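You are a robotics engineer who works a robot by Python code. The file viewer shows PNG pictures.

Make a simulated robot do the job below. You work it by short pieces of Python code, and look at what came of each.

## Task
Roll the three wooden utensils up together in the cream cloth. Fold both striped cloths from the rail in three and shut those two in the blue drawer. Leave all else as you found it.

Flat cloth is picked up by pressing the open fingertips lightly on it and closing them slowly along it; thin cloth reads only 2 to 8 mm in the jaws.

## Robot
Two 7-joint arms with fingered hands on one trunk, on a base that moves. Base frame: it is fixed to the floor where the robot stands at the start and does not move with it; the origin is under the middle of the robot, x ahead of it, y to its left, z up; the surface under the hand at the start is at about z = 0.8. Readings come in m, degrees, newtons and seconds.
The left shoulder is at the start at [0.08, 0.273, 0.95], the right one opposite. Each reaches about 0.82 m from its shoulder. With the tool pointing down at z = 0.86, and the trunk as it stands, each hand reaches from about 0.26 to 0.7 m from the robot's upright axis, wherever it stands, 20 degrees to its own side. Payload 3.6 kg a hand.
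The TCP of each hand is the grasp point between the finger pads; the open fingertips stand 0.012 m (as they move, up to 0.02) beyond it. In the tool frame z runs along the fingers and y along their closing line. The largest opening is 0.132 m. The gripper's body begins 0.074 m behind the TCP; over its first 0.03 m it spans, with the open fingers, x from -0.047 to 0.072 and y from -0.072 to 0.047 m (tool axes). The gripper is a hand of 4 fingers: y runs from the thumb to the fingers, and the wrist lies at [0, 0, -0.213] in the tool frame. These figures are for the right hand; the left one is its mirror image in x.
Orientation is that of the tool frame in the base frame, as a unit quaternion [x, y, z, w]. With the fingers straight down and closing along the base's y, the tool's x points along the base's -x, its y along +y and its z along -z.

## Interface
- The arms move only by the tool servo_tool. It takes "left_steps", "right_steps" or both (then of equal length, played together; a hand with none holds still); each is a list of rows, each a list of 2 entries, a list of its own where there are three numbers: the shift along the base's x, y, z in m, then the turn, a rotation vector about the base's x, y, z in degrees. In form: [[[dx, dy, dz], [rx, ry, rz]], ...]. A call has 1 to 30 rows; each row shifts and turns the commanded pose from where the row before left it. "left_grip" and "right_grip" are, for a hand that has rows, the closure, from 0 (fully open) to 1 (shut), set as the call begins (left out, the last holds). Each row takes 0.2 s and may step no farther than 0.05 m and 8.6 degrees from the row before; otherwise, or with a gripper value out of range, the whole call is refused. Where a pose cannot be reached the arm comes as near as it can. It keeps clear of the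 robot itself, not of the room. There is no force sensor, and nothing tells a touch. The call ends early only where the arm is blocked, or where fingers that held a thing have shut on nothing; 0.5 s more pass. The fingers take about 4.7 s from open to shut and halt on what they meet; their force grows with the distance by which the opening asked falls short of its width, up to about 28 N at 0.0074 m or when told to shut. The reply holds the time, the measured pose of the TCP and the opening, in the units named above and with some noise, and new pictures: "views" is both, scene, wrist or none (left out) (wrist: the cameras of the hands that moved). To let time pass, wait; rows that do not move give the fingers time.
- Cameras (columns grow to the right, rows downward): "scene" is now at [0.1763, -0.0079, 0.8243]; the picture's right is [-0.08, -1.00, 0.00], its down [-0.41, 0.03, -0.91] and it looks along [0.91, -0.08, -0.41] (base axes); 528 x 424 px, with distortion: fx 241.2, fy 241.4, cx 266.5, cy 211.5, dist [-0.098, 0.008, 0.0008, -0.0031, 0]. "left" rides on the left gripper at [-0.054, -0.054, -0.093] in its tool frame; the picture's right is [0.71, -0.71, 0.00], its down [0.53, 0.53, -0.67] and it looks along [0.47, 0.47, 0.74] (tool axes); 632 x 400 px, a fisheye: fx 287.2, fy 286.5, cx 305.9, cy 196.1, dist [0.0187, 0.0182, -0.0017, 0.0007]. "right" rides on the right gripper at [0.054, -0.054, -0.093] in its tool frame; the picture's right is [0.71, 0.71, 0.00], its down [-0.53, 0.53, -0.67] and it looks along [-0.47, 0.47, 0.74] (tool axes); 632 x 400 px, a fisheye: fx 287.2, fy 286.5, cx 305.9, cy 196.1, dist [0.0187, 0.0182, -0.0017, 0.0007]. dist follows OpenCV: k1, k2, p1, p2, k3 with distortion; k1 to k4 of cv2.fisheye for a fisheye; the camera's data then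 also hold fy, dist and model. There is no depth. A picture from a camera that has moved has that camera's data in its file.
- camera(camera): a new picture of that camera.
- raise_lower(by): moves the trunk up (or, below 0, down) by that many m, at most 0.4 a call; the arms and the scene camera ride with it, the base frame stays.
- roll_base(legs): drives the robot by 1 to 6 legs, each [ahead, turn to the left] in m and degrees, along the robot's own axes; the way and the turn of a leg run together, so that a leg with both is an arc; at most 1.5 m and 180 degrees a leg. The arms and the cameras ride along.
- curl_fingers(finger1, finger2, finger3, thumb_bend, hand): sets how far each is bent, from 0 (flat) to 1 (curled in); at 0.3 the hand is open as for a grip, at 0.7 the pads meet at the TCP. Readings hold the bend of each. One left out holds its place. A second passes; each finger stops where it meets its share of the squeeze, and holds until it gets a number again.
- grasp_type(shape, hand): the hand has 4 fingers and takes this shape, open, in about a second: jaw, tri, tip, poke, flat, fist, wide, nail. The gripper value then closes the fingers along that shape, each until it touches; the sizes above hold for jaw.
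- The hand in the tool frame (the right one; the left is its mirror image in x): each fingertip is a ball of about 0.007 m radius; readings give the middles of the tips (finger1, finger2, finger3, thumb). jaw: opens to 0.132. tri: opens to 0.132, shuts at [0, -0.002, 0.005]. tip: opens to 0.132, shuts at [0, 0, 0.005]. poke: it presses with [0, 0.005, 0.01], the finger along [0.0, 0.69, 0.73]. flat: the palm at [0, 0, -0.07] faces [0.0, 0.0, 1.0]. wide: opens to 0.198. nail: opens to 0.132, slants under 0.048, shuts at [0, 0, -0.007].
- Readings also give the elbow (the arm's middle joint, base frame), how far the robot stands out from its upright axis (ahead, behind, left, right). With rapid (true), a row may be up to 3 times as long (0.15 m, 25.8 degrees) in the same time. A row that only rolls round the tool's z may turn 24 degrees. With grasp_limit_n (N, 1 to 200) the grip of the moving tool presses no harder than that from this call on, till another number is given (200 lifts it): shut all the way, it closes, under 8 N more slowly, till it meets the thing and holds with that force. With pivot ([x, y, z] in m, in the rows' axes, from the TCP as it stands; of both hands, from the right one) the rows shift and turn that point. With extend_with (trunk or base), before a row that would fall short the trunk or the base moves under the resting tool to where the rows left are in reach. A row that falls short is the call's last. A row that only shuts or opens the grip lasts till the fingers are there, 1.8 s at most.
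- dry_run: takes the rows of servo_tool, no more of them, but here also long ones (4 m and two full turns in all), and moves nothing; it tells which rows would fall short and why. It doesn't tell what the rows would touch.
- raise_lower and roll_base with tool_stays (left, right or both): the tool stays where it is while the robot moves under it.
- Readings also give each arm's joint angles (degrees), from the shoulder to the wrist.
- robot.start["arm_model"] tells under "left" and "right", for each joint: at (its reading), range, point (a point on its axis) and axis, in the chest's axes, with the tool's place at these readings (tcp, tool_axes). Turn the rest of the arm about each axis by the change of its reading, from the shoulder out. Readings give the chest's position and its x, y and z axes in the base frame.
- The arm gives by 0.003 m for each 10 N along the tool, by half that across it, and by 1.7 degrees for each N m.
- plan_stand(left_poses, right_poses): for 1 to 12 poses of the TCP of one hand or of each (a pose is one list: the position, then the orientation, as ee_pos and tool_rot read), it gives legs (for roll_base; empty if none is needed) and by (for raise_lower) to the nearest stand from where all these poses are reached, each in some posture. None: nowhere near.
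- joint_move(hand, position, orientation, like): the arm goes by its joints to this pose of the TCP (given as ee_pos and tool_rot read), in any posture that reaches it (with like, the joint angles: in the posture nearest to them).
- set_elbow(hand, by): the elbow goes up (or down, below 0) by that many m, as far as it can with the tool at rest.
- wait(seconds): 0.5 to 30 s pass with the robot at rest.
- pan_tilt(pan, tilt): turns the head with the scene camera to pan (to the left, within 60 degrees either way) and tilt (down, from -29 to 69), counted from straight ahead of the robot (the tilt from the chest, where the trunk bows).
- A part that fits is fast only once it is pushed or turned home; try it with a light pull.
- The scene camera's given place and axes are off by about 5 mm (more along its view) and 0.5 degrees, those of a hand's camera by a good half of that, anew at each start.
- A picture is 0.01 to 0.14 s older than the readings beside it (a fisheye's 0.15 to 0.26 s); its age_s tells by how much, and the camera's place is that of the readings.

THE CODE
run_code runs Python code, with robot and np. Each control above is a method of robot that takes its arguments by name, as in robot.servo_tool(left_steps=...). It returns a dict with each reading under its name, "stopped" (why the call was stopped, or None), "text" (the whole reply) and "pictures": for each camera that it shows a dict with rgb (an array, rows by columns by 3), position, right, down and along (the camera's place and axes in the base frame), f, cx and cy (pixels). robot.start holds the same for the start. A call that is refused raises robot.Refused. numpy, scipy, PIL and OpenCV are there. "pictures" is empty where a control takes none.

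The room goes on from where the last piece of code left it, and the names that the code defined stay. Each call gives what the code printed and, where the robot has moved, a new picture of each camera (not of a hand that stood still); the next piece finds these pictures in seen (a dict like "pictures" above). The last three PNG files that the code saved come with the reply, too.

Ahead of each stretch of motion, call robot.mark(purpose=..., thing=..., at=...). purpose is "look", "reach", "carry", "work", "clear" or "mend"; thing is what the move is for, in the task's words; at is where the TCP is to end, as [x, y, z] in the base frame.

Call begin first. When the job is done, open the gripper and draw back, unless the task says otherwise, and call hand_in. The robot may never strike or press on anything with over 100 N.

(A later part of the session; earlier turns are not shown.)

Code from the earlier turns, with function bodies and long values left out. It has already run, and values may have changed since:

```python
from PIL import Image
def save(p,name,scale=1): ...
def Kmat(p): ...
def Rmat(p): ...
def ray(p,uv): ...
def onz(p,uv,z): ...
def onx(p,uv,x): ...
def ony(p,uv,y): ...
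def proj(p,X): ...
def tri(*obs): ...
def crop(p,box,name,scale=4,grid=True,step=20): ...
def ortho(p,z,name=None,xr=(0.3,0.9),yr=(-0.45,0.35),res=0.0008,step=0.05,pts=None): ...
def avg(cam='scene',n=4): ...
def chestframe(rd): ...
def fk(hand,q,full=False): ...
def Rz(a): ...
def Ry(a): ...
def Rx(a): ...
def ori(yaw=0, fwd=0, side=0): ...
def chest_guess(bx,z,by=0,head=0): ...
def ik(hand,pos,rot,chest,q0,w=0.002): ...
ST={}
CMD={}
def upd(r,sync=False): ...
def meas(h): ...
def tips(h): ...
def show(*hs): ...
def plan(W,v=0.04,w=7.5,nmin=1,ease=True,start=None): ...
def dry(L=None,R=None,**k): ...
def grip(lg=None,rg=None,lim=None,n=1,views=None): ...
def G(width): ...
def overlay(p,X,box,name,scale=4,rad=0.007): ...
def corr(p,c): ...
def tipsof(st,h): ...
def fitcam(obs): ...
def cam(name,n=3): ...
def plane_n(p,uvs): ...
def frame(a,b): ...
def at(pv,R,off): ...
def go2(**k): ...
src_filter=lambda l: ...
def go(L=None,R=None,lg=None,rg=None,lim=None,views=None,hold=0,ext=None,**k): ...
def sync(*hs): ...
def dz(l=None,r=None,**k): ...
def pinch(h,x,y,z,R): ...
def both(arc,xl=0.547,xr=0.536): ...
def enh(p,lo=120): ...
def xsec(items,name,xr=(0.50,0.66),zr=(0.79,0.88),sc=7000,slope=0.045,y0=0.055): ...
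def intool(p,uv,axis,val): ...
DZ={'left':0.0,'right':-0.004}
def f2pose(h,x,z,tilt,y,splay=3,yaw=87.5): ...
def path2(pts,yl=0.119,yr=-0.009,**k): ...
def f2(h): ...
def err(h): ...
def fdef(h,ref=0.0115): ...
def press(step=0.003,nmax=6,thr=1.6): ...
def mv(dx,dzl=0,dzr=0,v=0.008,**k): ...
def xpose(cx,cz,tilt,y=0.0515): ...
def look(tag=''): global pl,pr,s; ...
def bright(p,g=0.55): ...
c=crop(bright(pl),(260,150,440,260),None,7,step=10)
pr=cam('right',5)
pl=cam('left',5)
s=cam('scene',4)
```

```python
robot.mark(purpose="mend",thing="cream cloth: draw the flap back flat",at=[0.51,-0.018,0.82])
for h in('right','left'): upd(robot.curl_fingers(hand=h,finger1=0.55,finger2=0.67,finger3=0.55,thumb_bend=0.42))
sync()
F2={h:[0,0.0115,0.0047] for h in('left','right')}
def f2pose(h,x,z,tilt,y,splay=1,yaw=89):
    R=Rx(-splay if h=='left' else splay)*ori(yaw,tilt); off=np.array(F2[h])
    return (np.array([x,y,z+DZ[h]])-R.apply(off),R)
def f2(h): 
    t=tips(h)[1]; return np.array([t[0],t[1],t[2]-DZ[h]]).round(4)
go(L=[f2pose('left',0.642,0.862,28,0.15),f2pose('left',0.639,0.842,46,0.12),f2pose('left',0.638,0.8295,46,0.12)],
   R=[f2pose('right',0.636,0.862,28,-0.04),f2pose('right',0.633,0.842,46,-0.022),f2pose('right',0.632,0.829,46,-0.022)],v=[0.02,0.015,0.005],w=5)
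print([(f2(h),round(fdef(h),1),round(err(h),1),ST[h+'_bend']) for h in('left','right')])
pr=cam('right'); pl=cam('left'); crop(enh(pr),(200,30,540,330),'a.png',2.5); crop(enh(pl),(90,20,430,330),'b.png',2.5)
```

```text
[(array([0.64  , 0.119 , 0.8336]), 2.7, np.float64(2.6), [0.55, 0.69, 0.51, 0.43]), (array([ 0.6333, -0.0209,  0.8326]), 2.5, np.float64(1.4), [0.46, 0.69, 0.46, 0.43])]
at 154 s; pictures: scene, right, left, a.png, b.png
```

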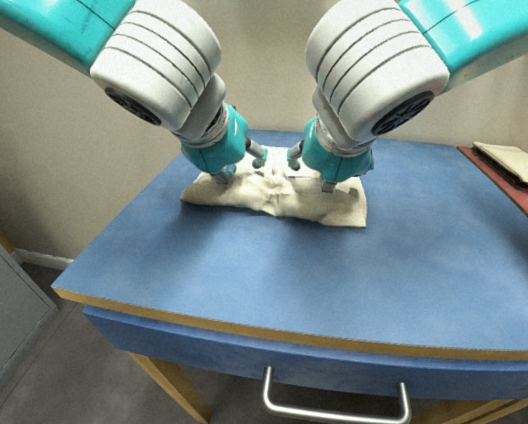

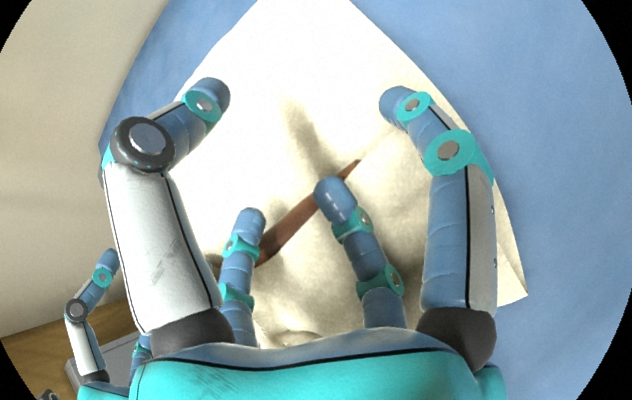

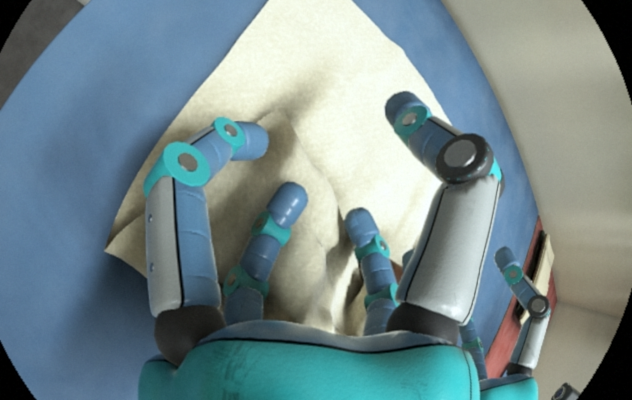

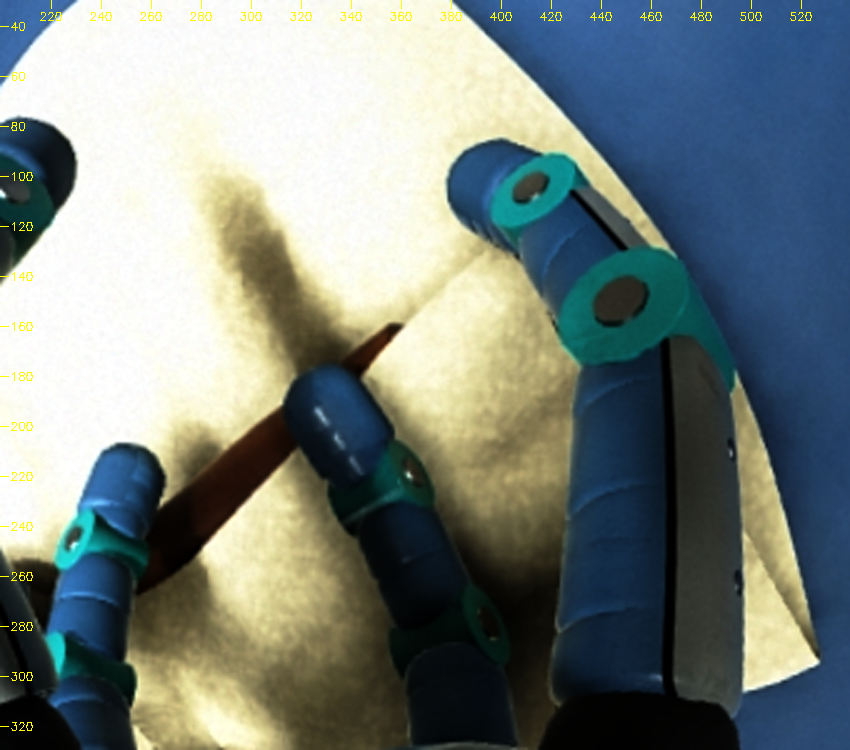

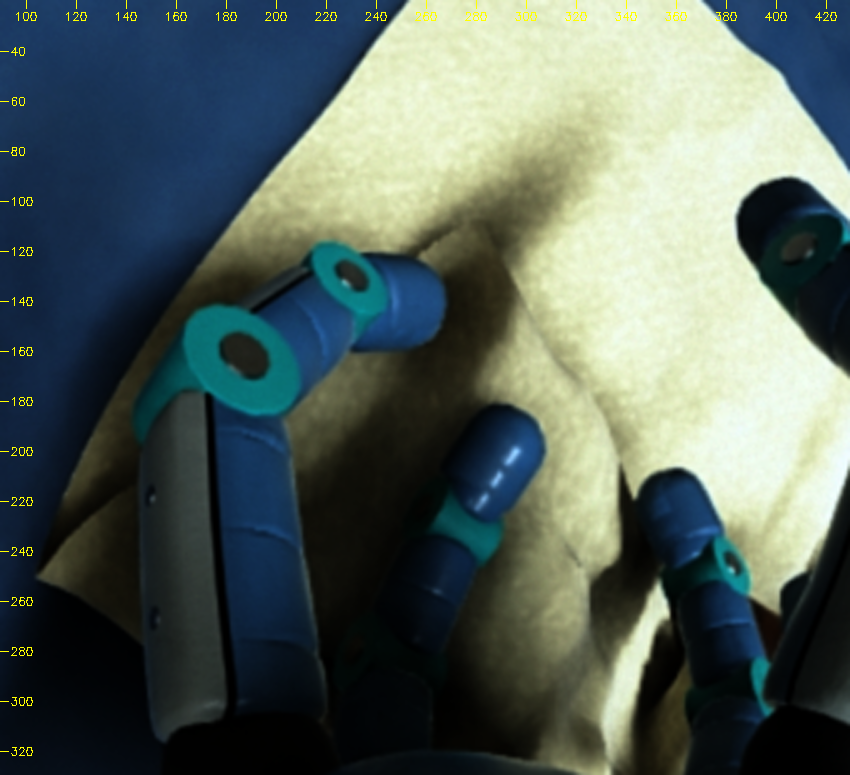

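```python
pts=[(0.59,0.8285,46,0,0),(0.548,0.8265,42,0.002,0),(0.528,0.820,36,0.008,0),(0.512,0.8085,30,0.02,0),(0.497,0.8075,25,0.032,0)]
WL=[f2pose('left',x+0.006,z+0.0005,t,0.12+dy) for x,z,t,dy,_ in pts]; WR=[f2pose('right',x,z,t,-0.022-dy*0.5) for x,z,t,dy,_ in pts]
r=dry(L=WL,R=WR,v=0.012,w=4)
if 'every row' in r['text']:
    go(L=WL,R=WR,v=[0.012,0.012,0.009,0.008,0.008],w=4)
print([(f2(h),round(fdef(h),1),round(err(h),1)) for h in('left','right')])
pr=cam('right'); pl=cam('left'); s=cam('scene')
ortho(pr,0.806,'a.png',xr=(0.42,0.66),yr=(-0.12,0.12),res=0.0003,step=0.02)
ortho(pl,0.81,'b.png',xr=(0.42,0.66),yr=(0.0,0.24),res=0.0003,step=0.02)
```

```text
rows 14 every row is in reach
left fingertips at the last pose, as now bent (base frame): [[0.514, 0.184, 0.812], [0.505, 0.152, 0.809], [0.514, 0.115, 0.81], [0.561, 0.151, 0.835]]
right fingertips at the last pose, as now bent (base frame): [[0.509, -0.083, 0.801], [0.499, -0.038, 0.805], [0.511, 0.007, 0.803], [0.555, -0.04, 0.83]]
[(array([0.5035, 0.1517, 0.8086]), 0.7, np.float64(1.1)), (array([ 0.5099, -0.0376,  0.8304]), 17.3, np.float64(5.6))]
at 158 s; pictures: scene, right, left, a.png, b.png
```

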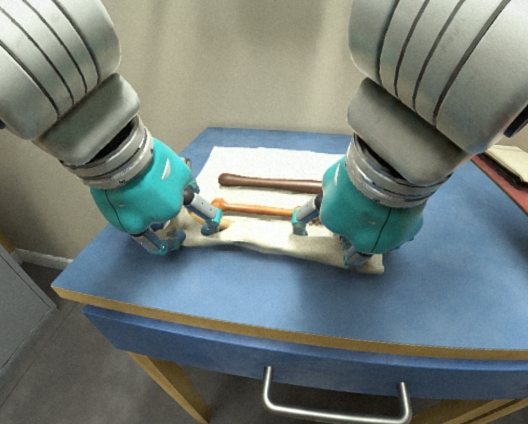

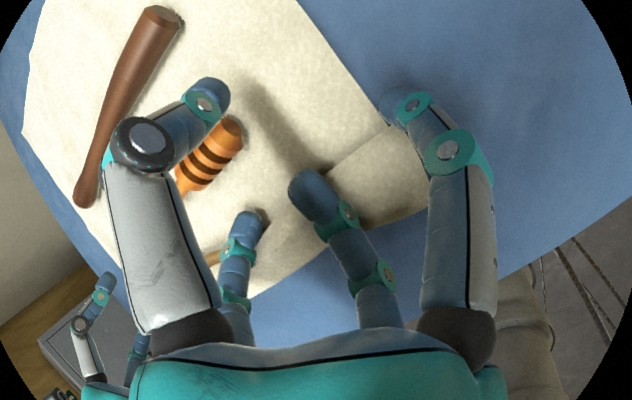

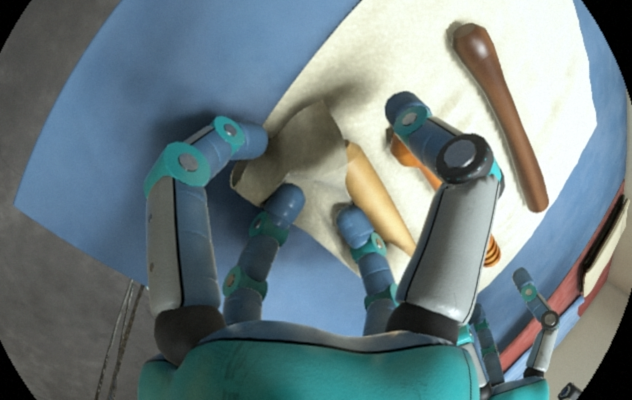

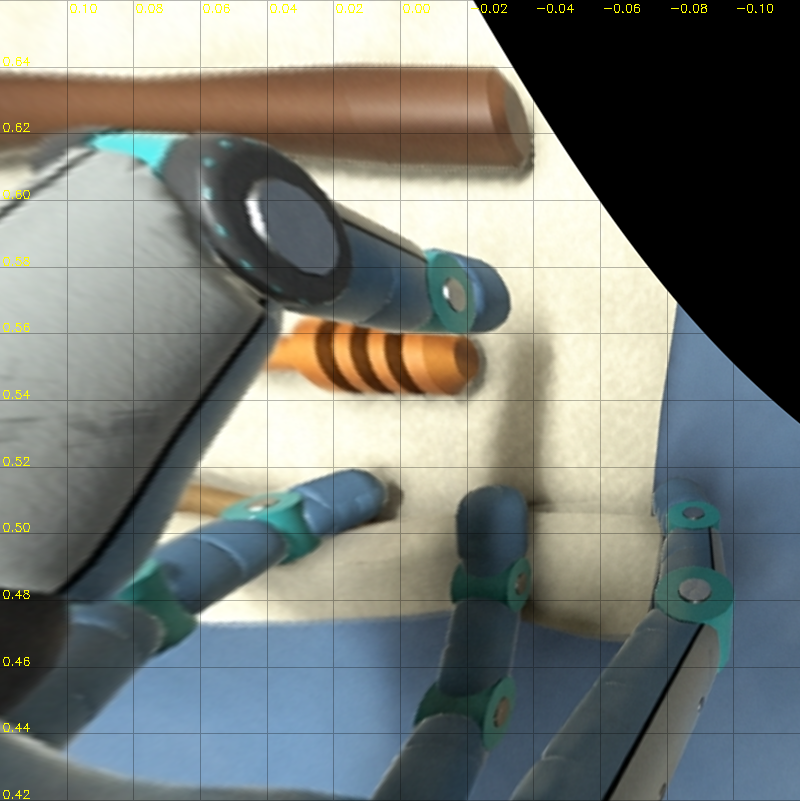

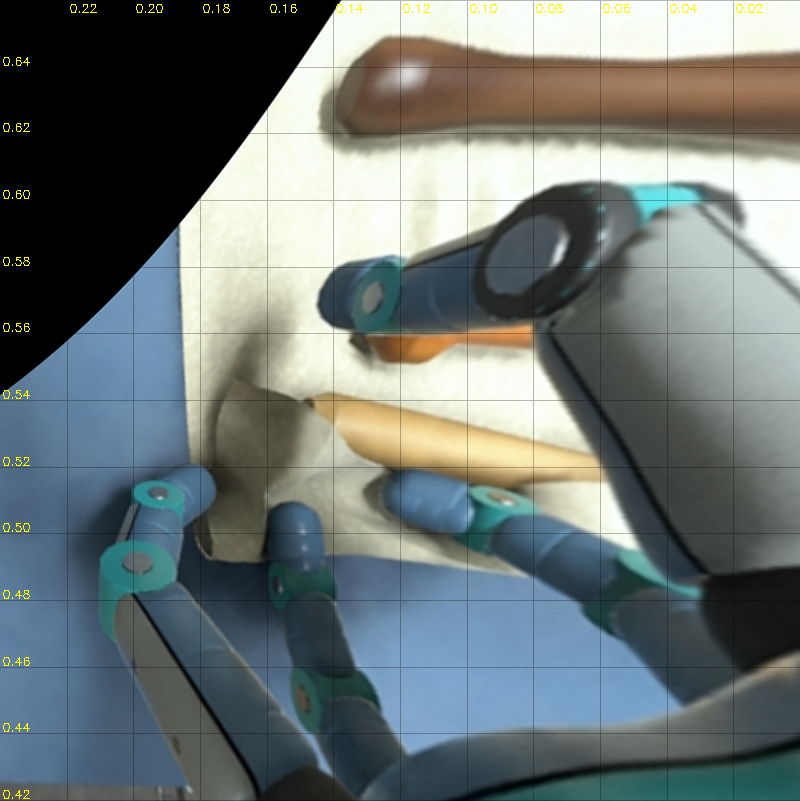

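```python
def tpose(h,i,p,R):
    return (np.array(p)+[0,0,DZ[h]]-R.apply(np.array(ST[h+'_fingertips'][i])),R)
robot.mark(purpose="mend",thing="spurtle: push it straight under the flap",at=[0.47,0.10,0.837])
Rl=ori(89,-22)
WL=[(CMD['left'][0]+[0,0,0.03],ori(89,18)),tpose('left',3,(0.5415,0.10,0.842),Rl),tpose('left',3,(0.541,0.10,0.812),Rl)]
pR=CMD['right'][0]+[0,0,0.011]
r=dry(L=WL+[tpose('left',3,(0.516,0.10,0.812),Rl)],R=[(pR,None)]*4,v=0.012,w=6)
if 'every row' in r['text']:
    go(L=WL,R=[(pR,None)]*3,v=[0.015,0.02,0.008],w=6)
    show()
pr=cam('right'); pl=cam('left'); s=cam('scene')
ortho(pl,0.812,'b.png',xr=(0.42,0.66),yr=(0.0,0.24),res=0.0003,step=0.02,pts=tips('left'))
```

```text
rows 16 every row is in reach
left fingertips at the last pose, as now bent (base frame): [[0.467, 0.132, 0.83], [0.456, 0.101, 0.836], [0.466, 0.069, 0.832], [0.516, 0.099, 0.812]]
right fingertips at the last pose, as now bent (base frame): [[0.509, -0.083, 0.812], [0.508, -0.039, 0.832], [0.51, 0.009, 0.815], [0.556, -0.04, 0.841]]
left pos [0.4934 0.1002 0.8366] err mm [-0.2 -0.2  0.5] deg [ 0.   0.2 -0.2] w 0.0465 fingers bend [0.55, 0.67, 0.55, 0.43] 
   q [93.5, 22.5, -97.8, 84.1, -63.4, 75.9, 58.3] elbow [0.4411, 0.3301, 1.152] 
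   tips(tool) [[-0.0317, -0.0004, 0.0058], [0.0004, 0.0119, 0.0064], [0.0308, 0.0, 0.0051], [-0.0005, -0.053, 0.0046]]
right pos [ 0.5054 -0.0381  0.8249] err mm [-0.   0.3  1.3] deg [-0.1  0.2 -0. ] w 0.0546 fingers bend [0.46, 0.73, 0.45, 0.43] 
   q [81.4, 33.2, -94.7, 129.0, -130.0, 89.7, 130.7] elbow [0.558, -0.2779, 1.1049] 
   tips(tool) [[0.0448, 0.0005, 0.0103], [-0.0002, 0.005, 0.0002], [-0.0472, 0.0001, 0.0106], [0.0004, -0.0528, 0.0046]]
t 161.5 stopped None chest [0.1512, -0.0089, 1.1281] base [0.1451, -0.0086, 11.8]
at 161 s; pictures: scene, right, left, b.png
```

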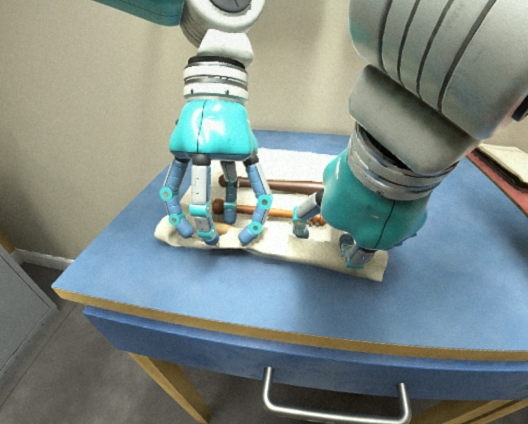

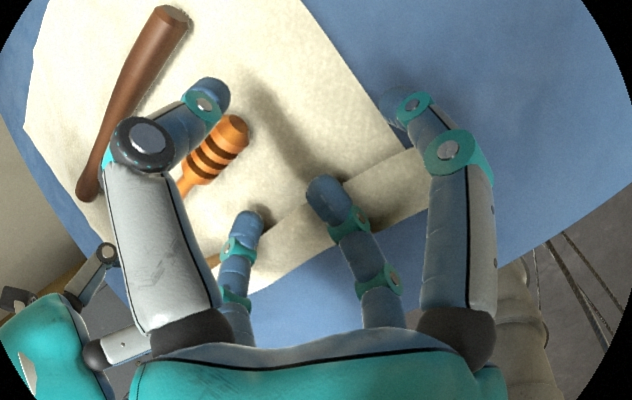

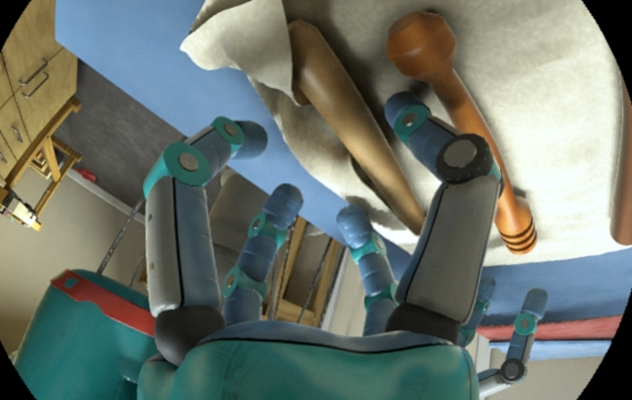

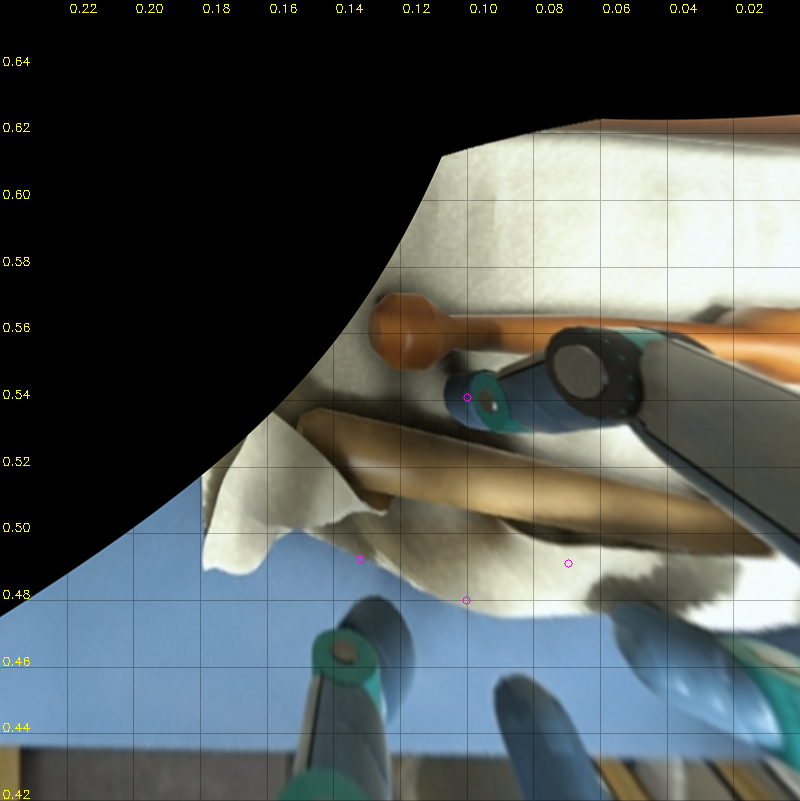

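```python
pl=cam('left',6); s=cam('scene',6); pr=cam('right',6)
crop(pl,(170,0,450,250),'a.png',4); crop(enh(s),(140,190,400,300),'b.png',5); crop(pr,(180,110,460,330),'c.png',3.5)
```

```text
at 161 s; pictures: a.png, b.png, c.png
```

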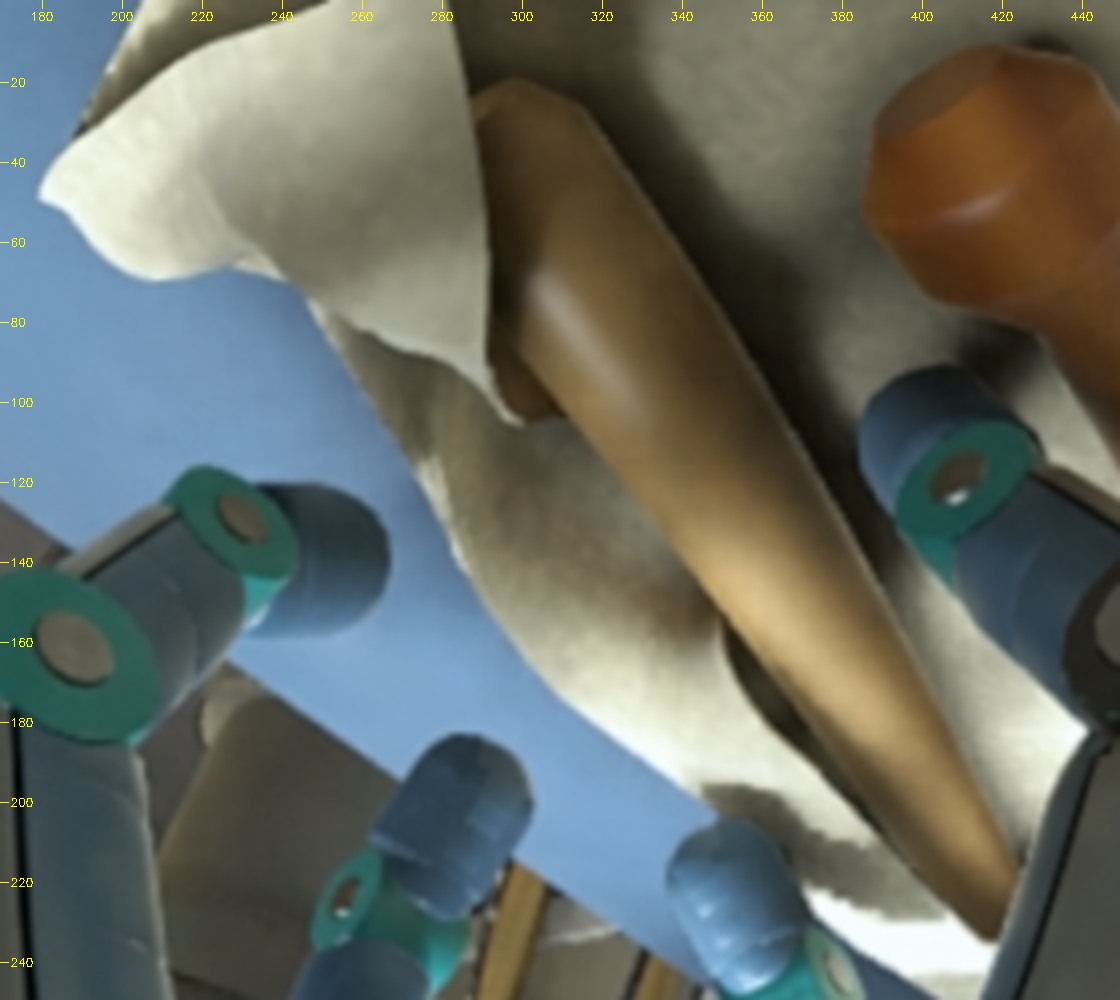

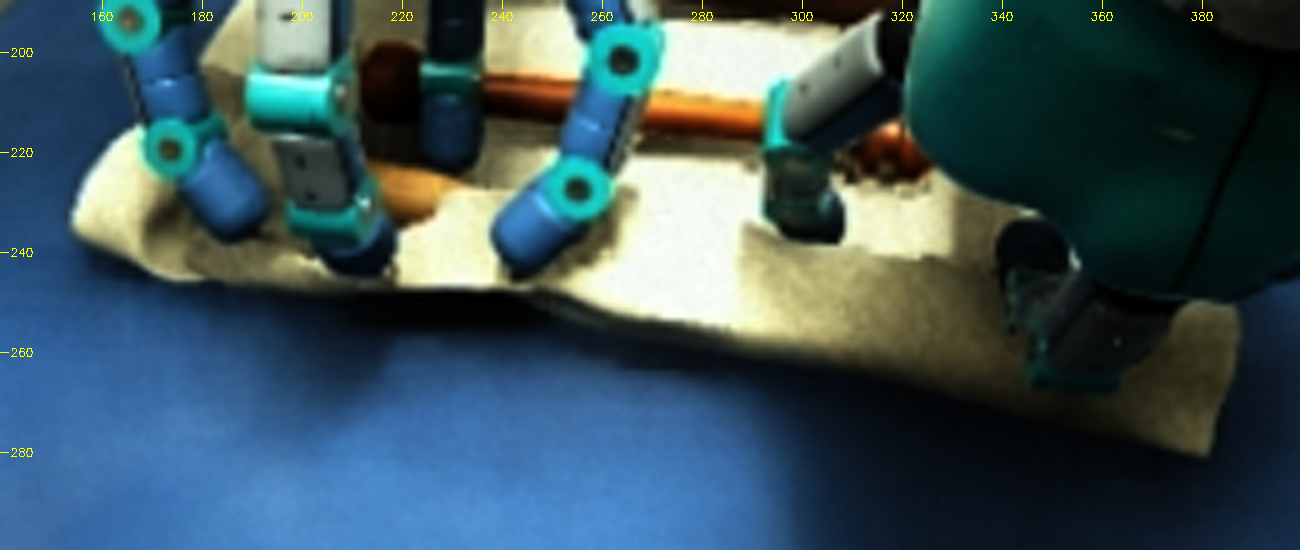

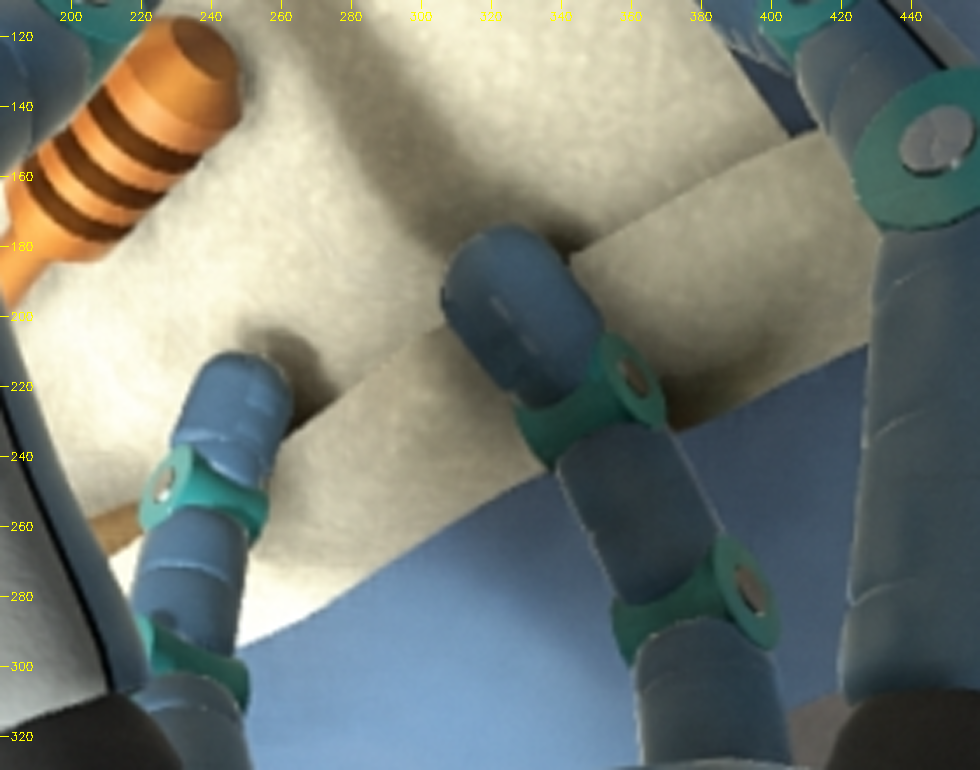

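```python
robot.mark(purpose="mend",thing="cream cloth: left corner of the flap",at=[0.535,0.165,0.826])
Rl=ori(89,-33)
def cpose(h,p,R): return (np.array(p)+[0,0,DZ[h]]-R.apply([0,0,0.005]),R)
go(L=[(CMD['left'][0]+[0,0,0.028],None),cpose('left',(0.548,0.166,0.86),Rl)],v=[0.012,0.02],w=5)
upd(robot.curl_fingers(hand='left',finger1=0.05,finger2=0.62,finger3=0.05,thumb_bend=0.62))
pl_old=pl
pl=cam('left',5); s=cam('scene',5); show('left')
crop(pl,(170,60,450,300),'a.png',4); crop(enh(s),(130,150,290,270),'b.png',7)
```

```text
left pos [0.5508 0.166  0.8647] err mm [0.1 0.  0.5] deg [-0.1 -0.2  0. ] w 0.0496 fingers bend [0.37, 0.62, 0.37, 0.62] 
   q [91.1, 21.0, -96.2, 58.9, -56.1, 95.6, 37.8] elbow [0.4421, 0.3261, 1.1368] 
   tips(tool) [[-0.0608, 0.0002, 0.0049], [-0.0003, 0.0202, 0.0051], [0.0607, -0.0004, 0.005], [-0.0002, -0.0202, 0.0054]]
t 164.9 stopped None chest [0.1513, -0.0088, 1.1281] base [0.1451, -0.0086, 11.8]
at 165 s; pictures: scene, left, a.png, b.png
```

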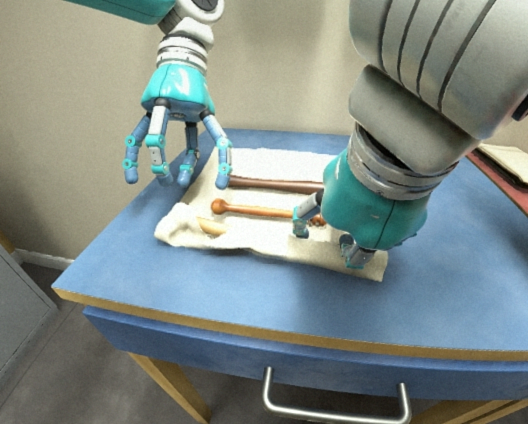

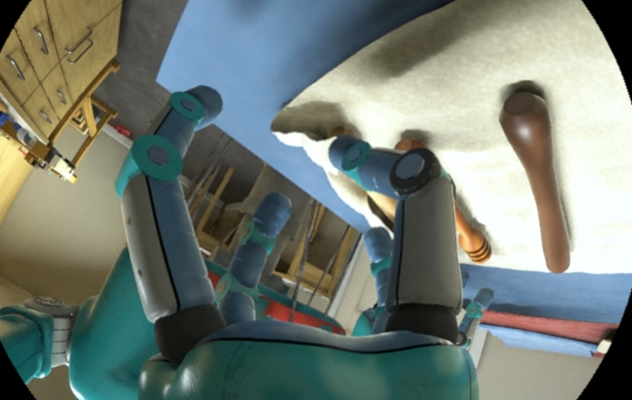

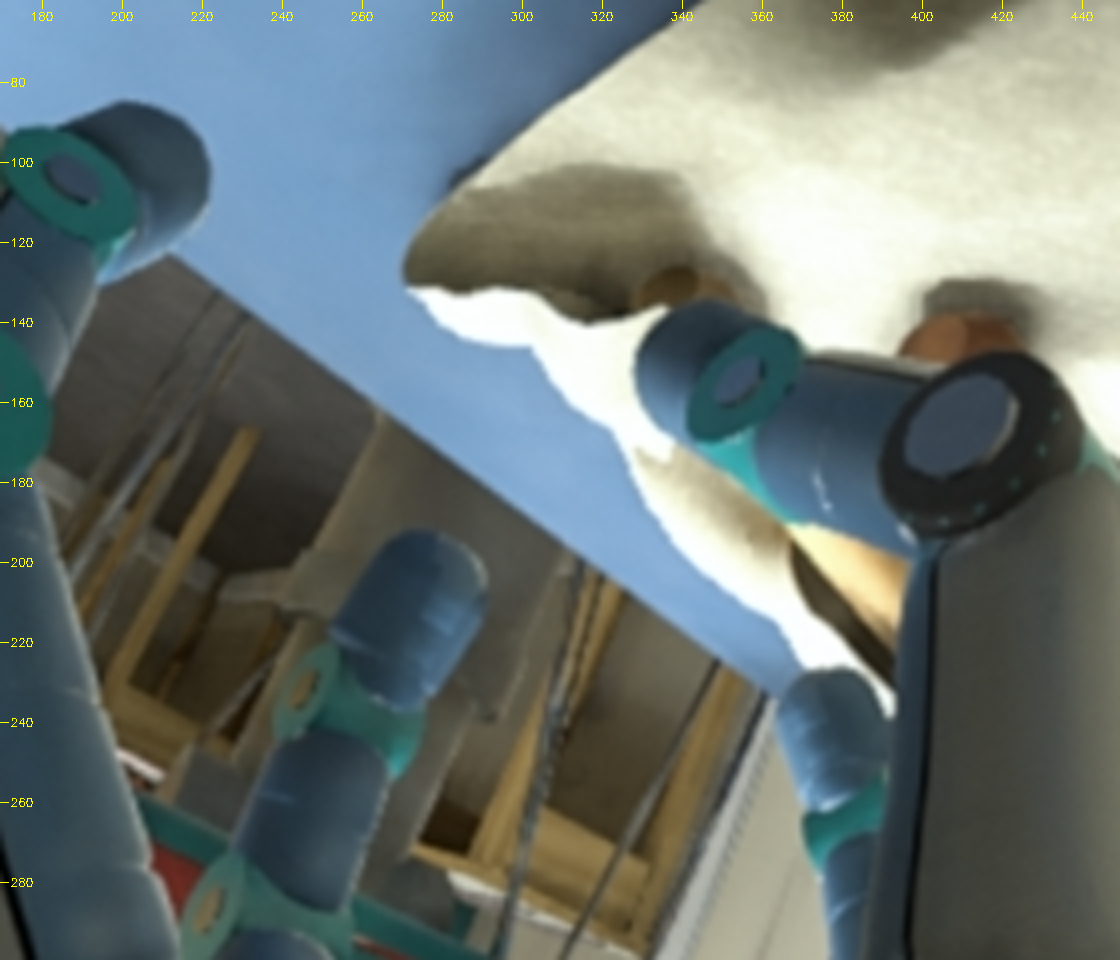

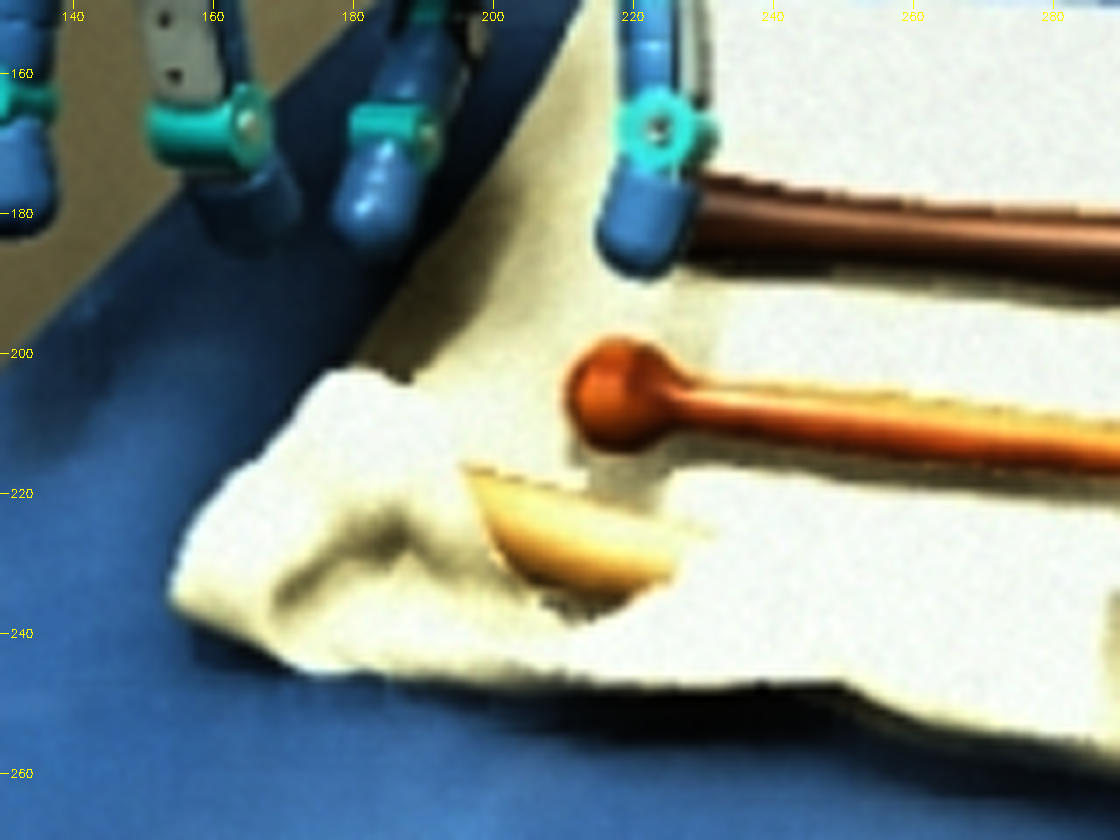

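```python
import inspect
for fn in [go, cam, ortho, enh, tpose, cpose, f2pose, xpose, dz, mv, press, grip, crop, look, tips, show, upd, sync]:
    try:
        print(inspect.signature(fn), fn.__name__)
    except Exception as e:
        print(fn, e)
ps=cam('scene',3); pl=cam('left',3); pr=cam('right',3)
from PIL import Image
Image.fromarray(ps['rgb']).resize((1056,848),Image.LANCZOS).save('s.png')
Image.fromarray(pl['rgb']).resize((1264,800),Image.LANCZOS).save('l.png')
Image.fromarray(pr['rgb']).resize((1264,800),Image.LANCZOS).save('r.png')
show('left','right')
```

```text
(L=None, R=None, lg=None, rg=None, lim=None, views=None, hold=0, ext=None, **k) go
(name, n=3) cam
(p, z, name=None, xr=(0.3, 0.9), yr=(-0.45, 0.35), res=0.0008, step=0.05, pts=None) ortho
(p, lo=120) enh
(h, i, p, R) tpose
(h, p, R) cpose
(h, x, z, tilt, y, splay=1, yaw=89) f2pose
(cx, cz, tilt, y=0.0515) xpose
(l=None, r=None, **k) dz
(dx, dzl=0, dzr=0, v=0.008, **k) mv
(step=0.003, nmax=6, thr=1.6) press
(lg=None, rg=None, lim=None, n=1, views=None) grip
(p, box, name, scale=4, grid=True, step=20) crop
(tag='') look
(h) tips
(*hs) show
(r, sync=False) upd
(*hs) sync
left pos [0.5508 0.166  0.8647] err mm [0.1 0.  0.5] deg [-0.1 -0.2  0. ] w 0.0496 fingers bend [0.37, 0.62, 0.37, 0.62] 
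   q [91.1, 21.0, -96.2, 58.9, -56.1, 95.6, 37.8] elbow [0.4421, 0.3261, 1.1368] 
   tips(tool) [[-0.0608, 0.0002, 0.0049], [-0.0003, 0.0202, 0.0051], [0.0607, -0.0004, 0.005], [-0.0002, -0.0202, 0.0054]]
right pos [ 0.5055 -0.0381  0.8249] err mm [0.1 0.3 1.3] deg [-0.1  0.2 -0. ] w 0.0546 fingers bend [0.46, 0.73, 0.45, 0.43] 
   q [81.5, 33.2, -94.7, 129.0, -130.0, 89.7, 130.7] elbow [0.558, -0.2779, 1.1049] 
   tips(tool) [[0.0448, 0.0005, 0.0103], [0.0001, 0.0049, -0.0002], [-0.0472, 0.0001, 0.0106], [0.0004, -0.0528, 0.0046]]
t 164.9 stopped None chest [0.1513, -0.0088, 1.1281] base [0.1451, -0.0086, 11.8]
at 165 s; pictures: s.png, l.png, r.png
```

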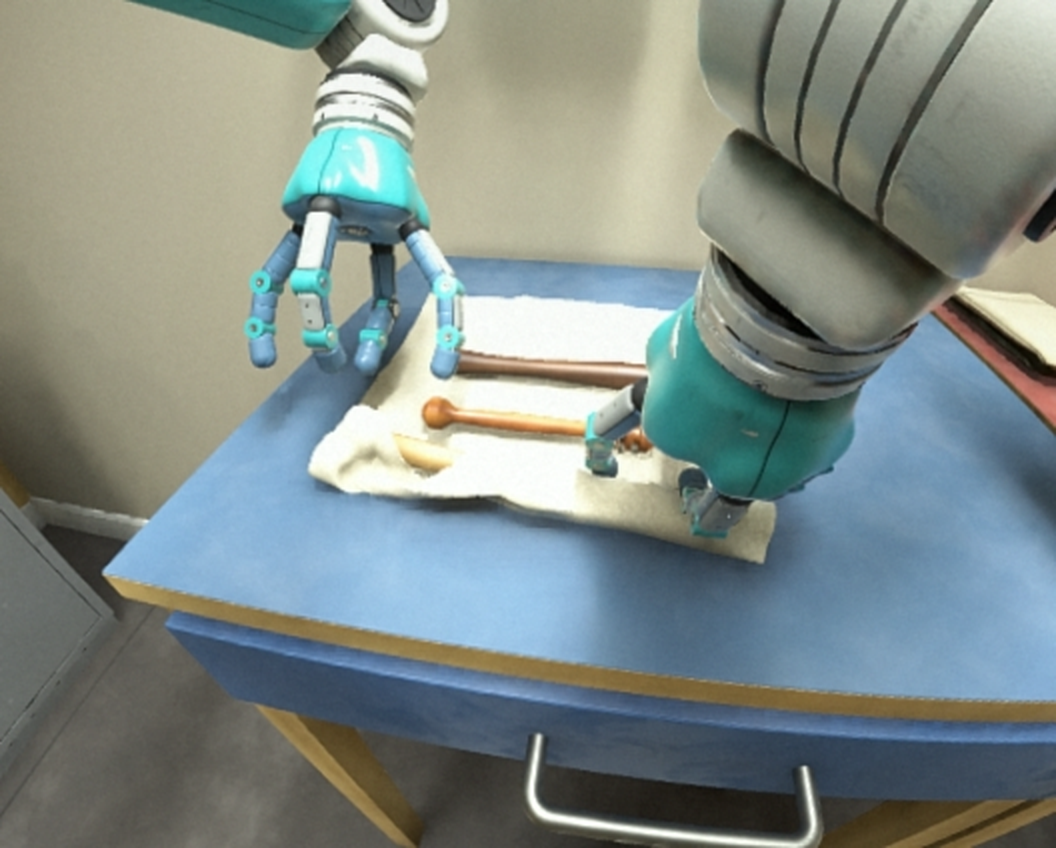

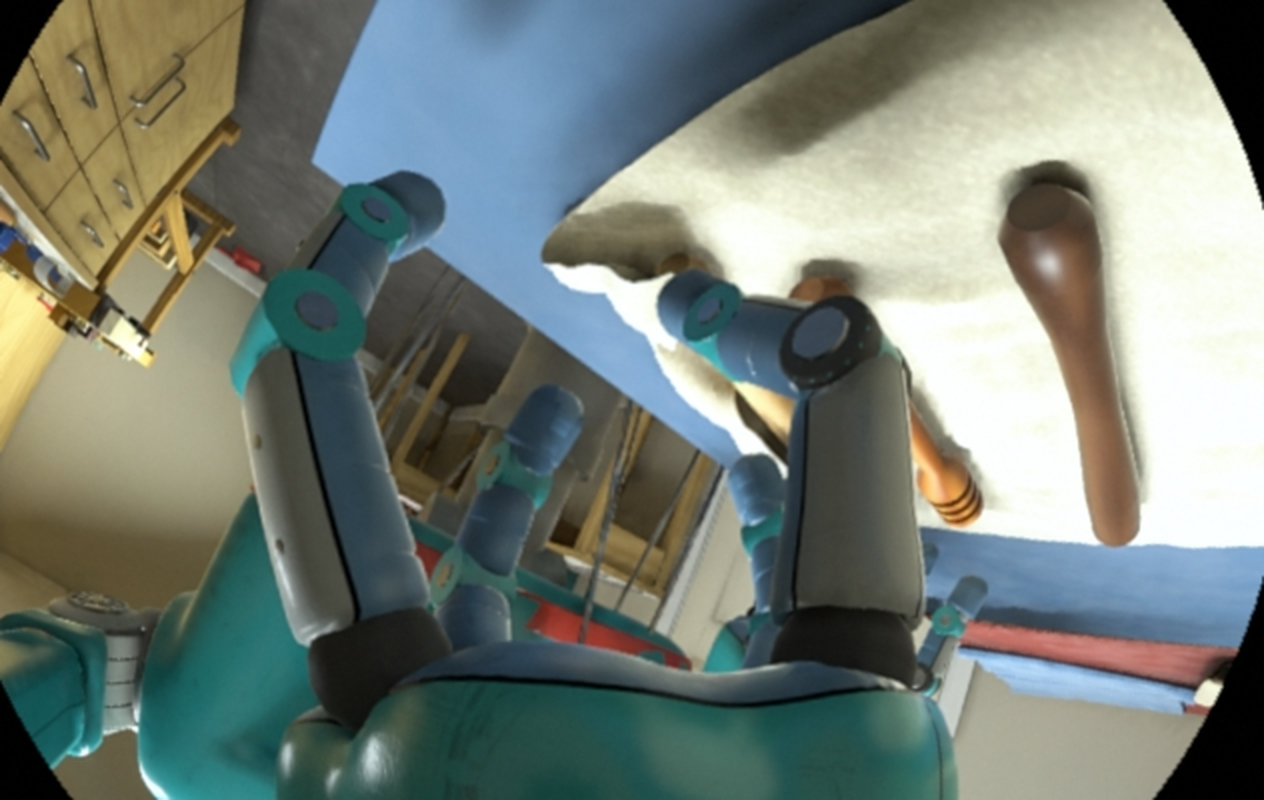

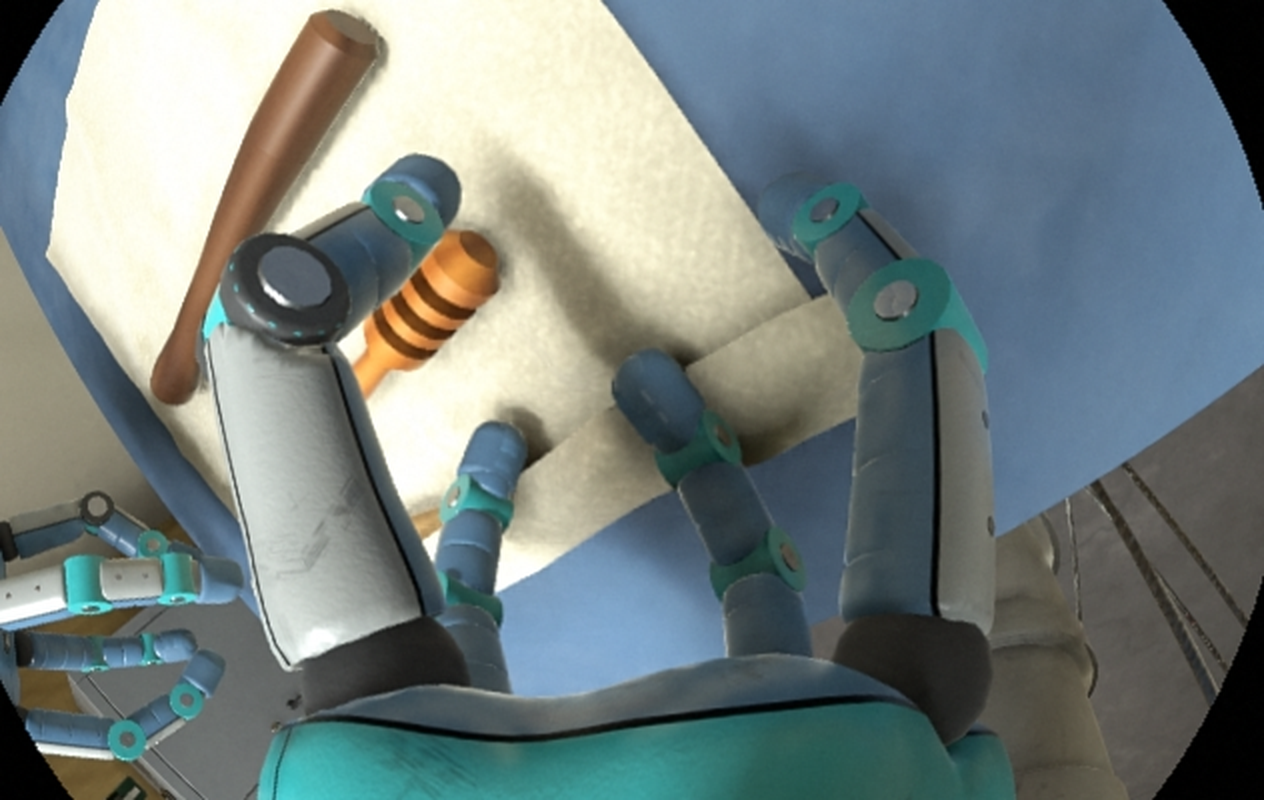

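```python
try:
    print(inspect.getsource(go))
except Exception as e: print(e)
ps=cam('scene',6); pl=cam('left',6); pr=cam('right',6)
e=enh(ps,150)
print(type(e))
crop(e if isinstance(e,dict) else dict(ps,rgb=e),(140,170,280,270),'a.png',scale=8,step=10)
e=enh(pl,100)
crop(e if isinstance(e,dict) else dict(pl,rgb=e),(250,80,430,260),'b.png',scale=6,step=10)
crop(pr,(200,80,480,320),'c.png',scale=4,step=20)
```

```text
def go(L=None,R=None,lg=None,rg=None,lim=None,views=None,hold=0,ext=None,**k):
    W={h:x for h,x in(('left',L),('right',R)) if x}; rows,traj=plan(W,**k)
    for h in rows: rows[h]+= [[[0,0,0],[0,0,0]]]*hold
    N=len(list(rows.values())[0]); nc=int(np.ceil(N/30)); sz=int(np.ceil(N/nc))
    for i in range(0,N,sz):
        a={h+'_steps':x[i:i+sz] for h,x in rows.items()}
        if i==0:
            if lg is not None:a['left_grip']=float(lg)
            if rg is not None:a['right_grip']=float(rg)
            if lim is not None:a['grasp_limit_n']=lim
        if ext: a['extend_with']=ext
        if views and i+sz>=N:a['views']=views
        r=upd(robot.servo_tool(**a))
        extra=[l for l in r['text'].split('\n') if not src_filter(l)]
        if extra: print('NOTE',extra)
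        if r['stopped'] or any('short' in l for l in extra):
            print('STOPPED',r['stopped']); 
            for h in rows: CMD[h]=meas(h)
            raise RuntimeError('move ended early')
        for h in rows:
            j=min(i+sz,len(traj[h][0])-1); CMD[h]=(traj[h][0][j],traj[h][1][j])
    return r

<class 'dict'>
at 165 s; pictures: a.png, b.png, c.png
```

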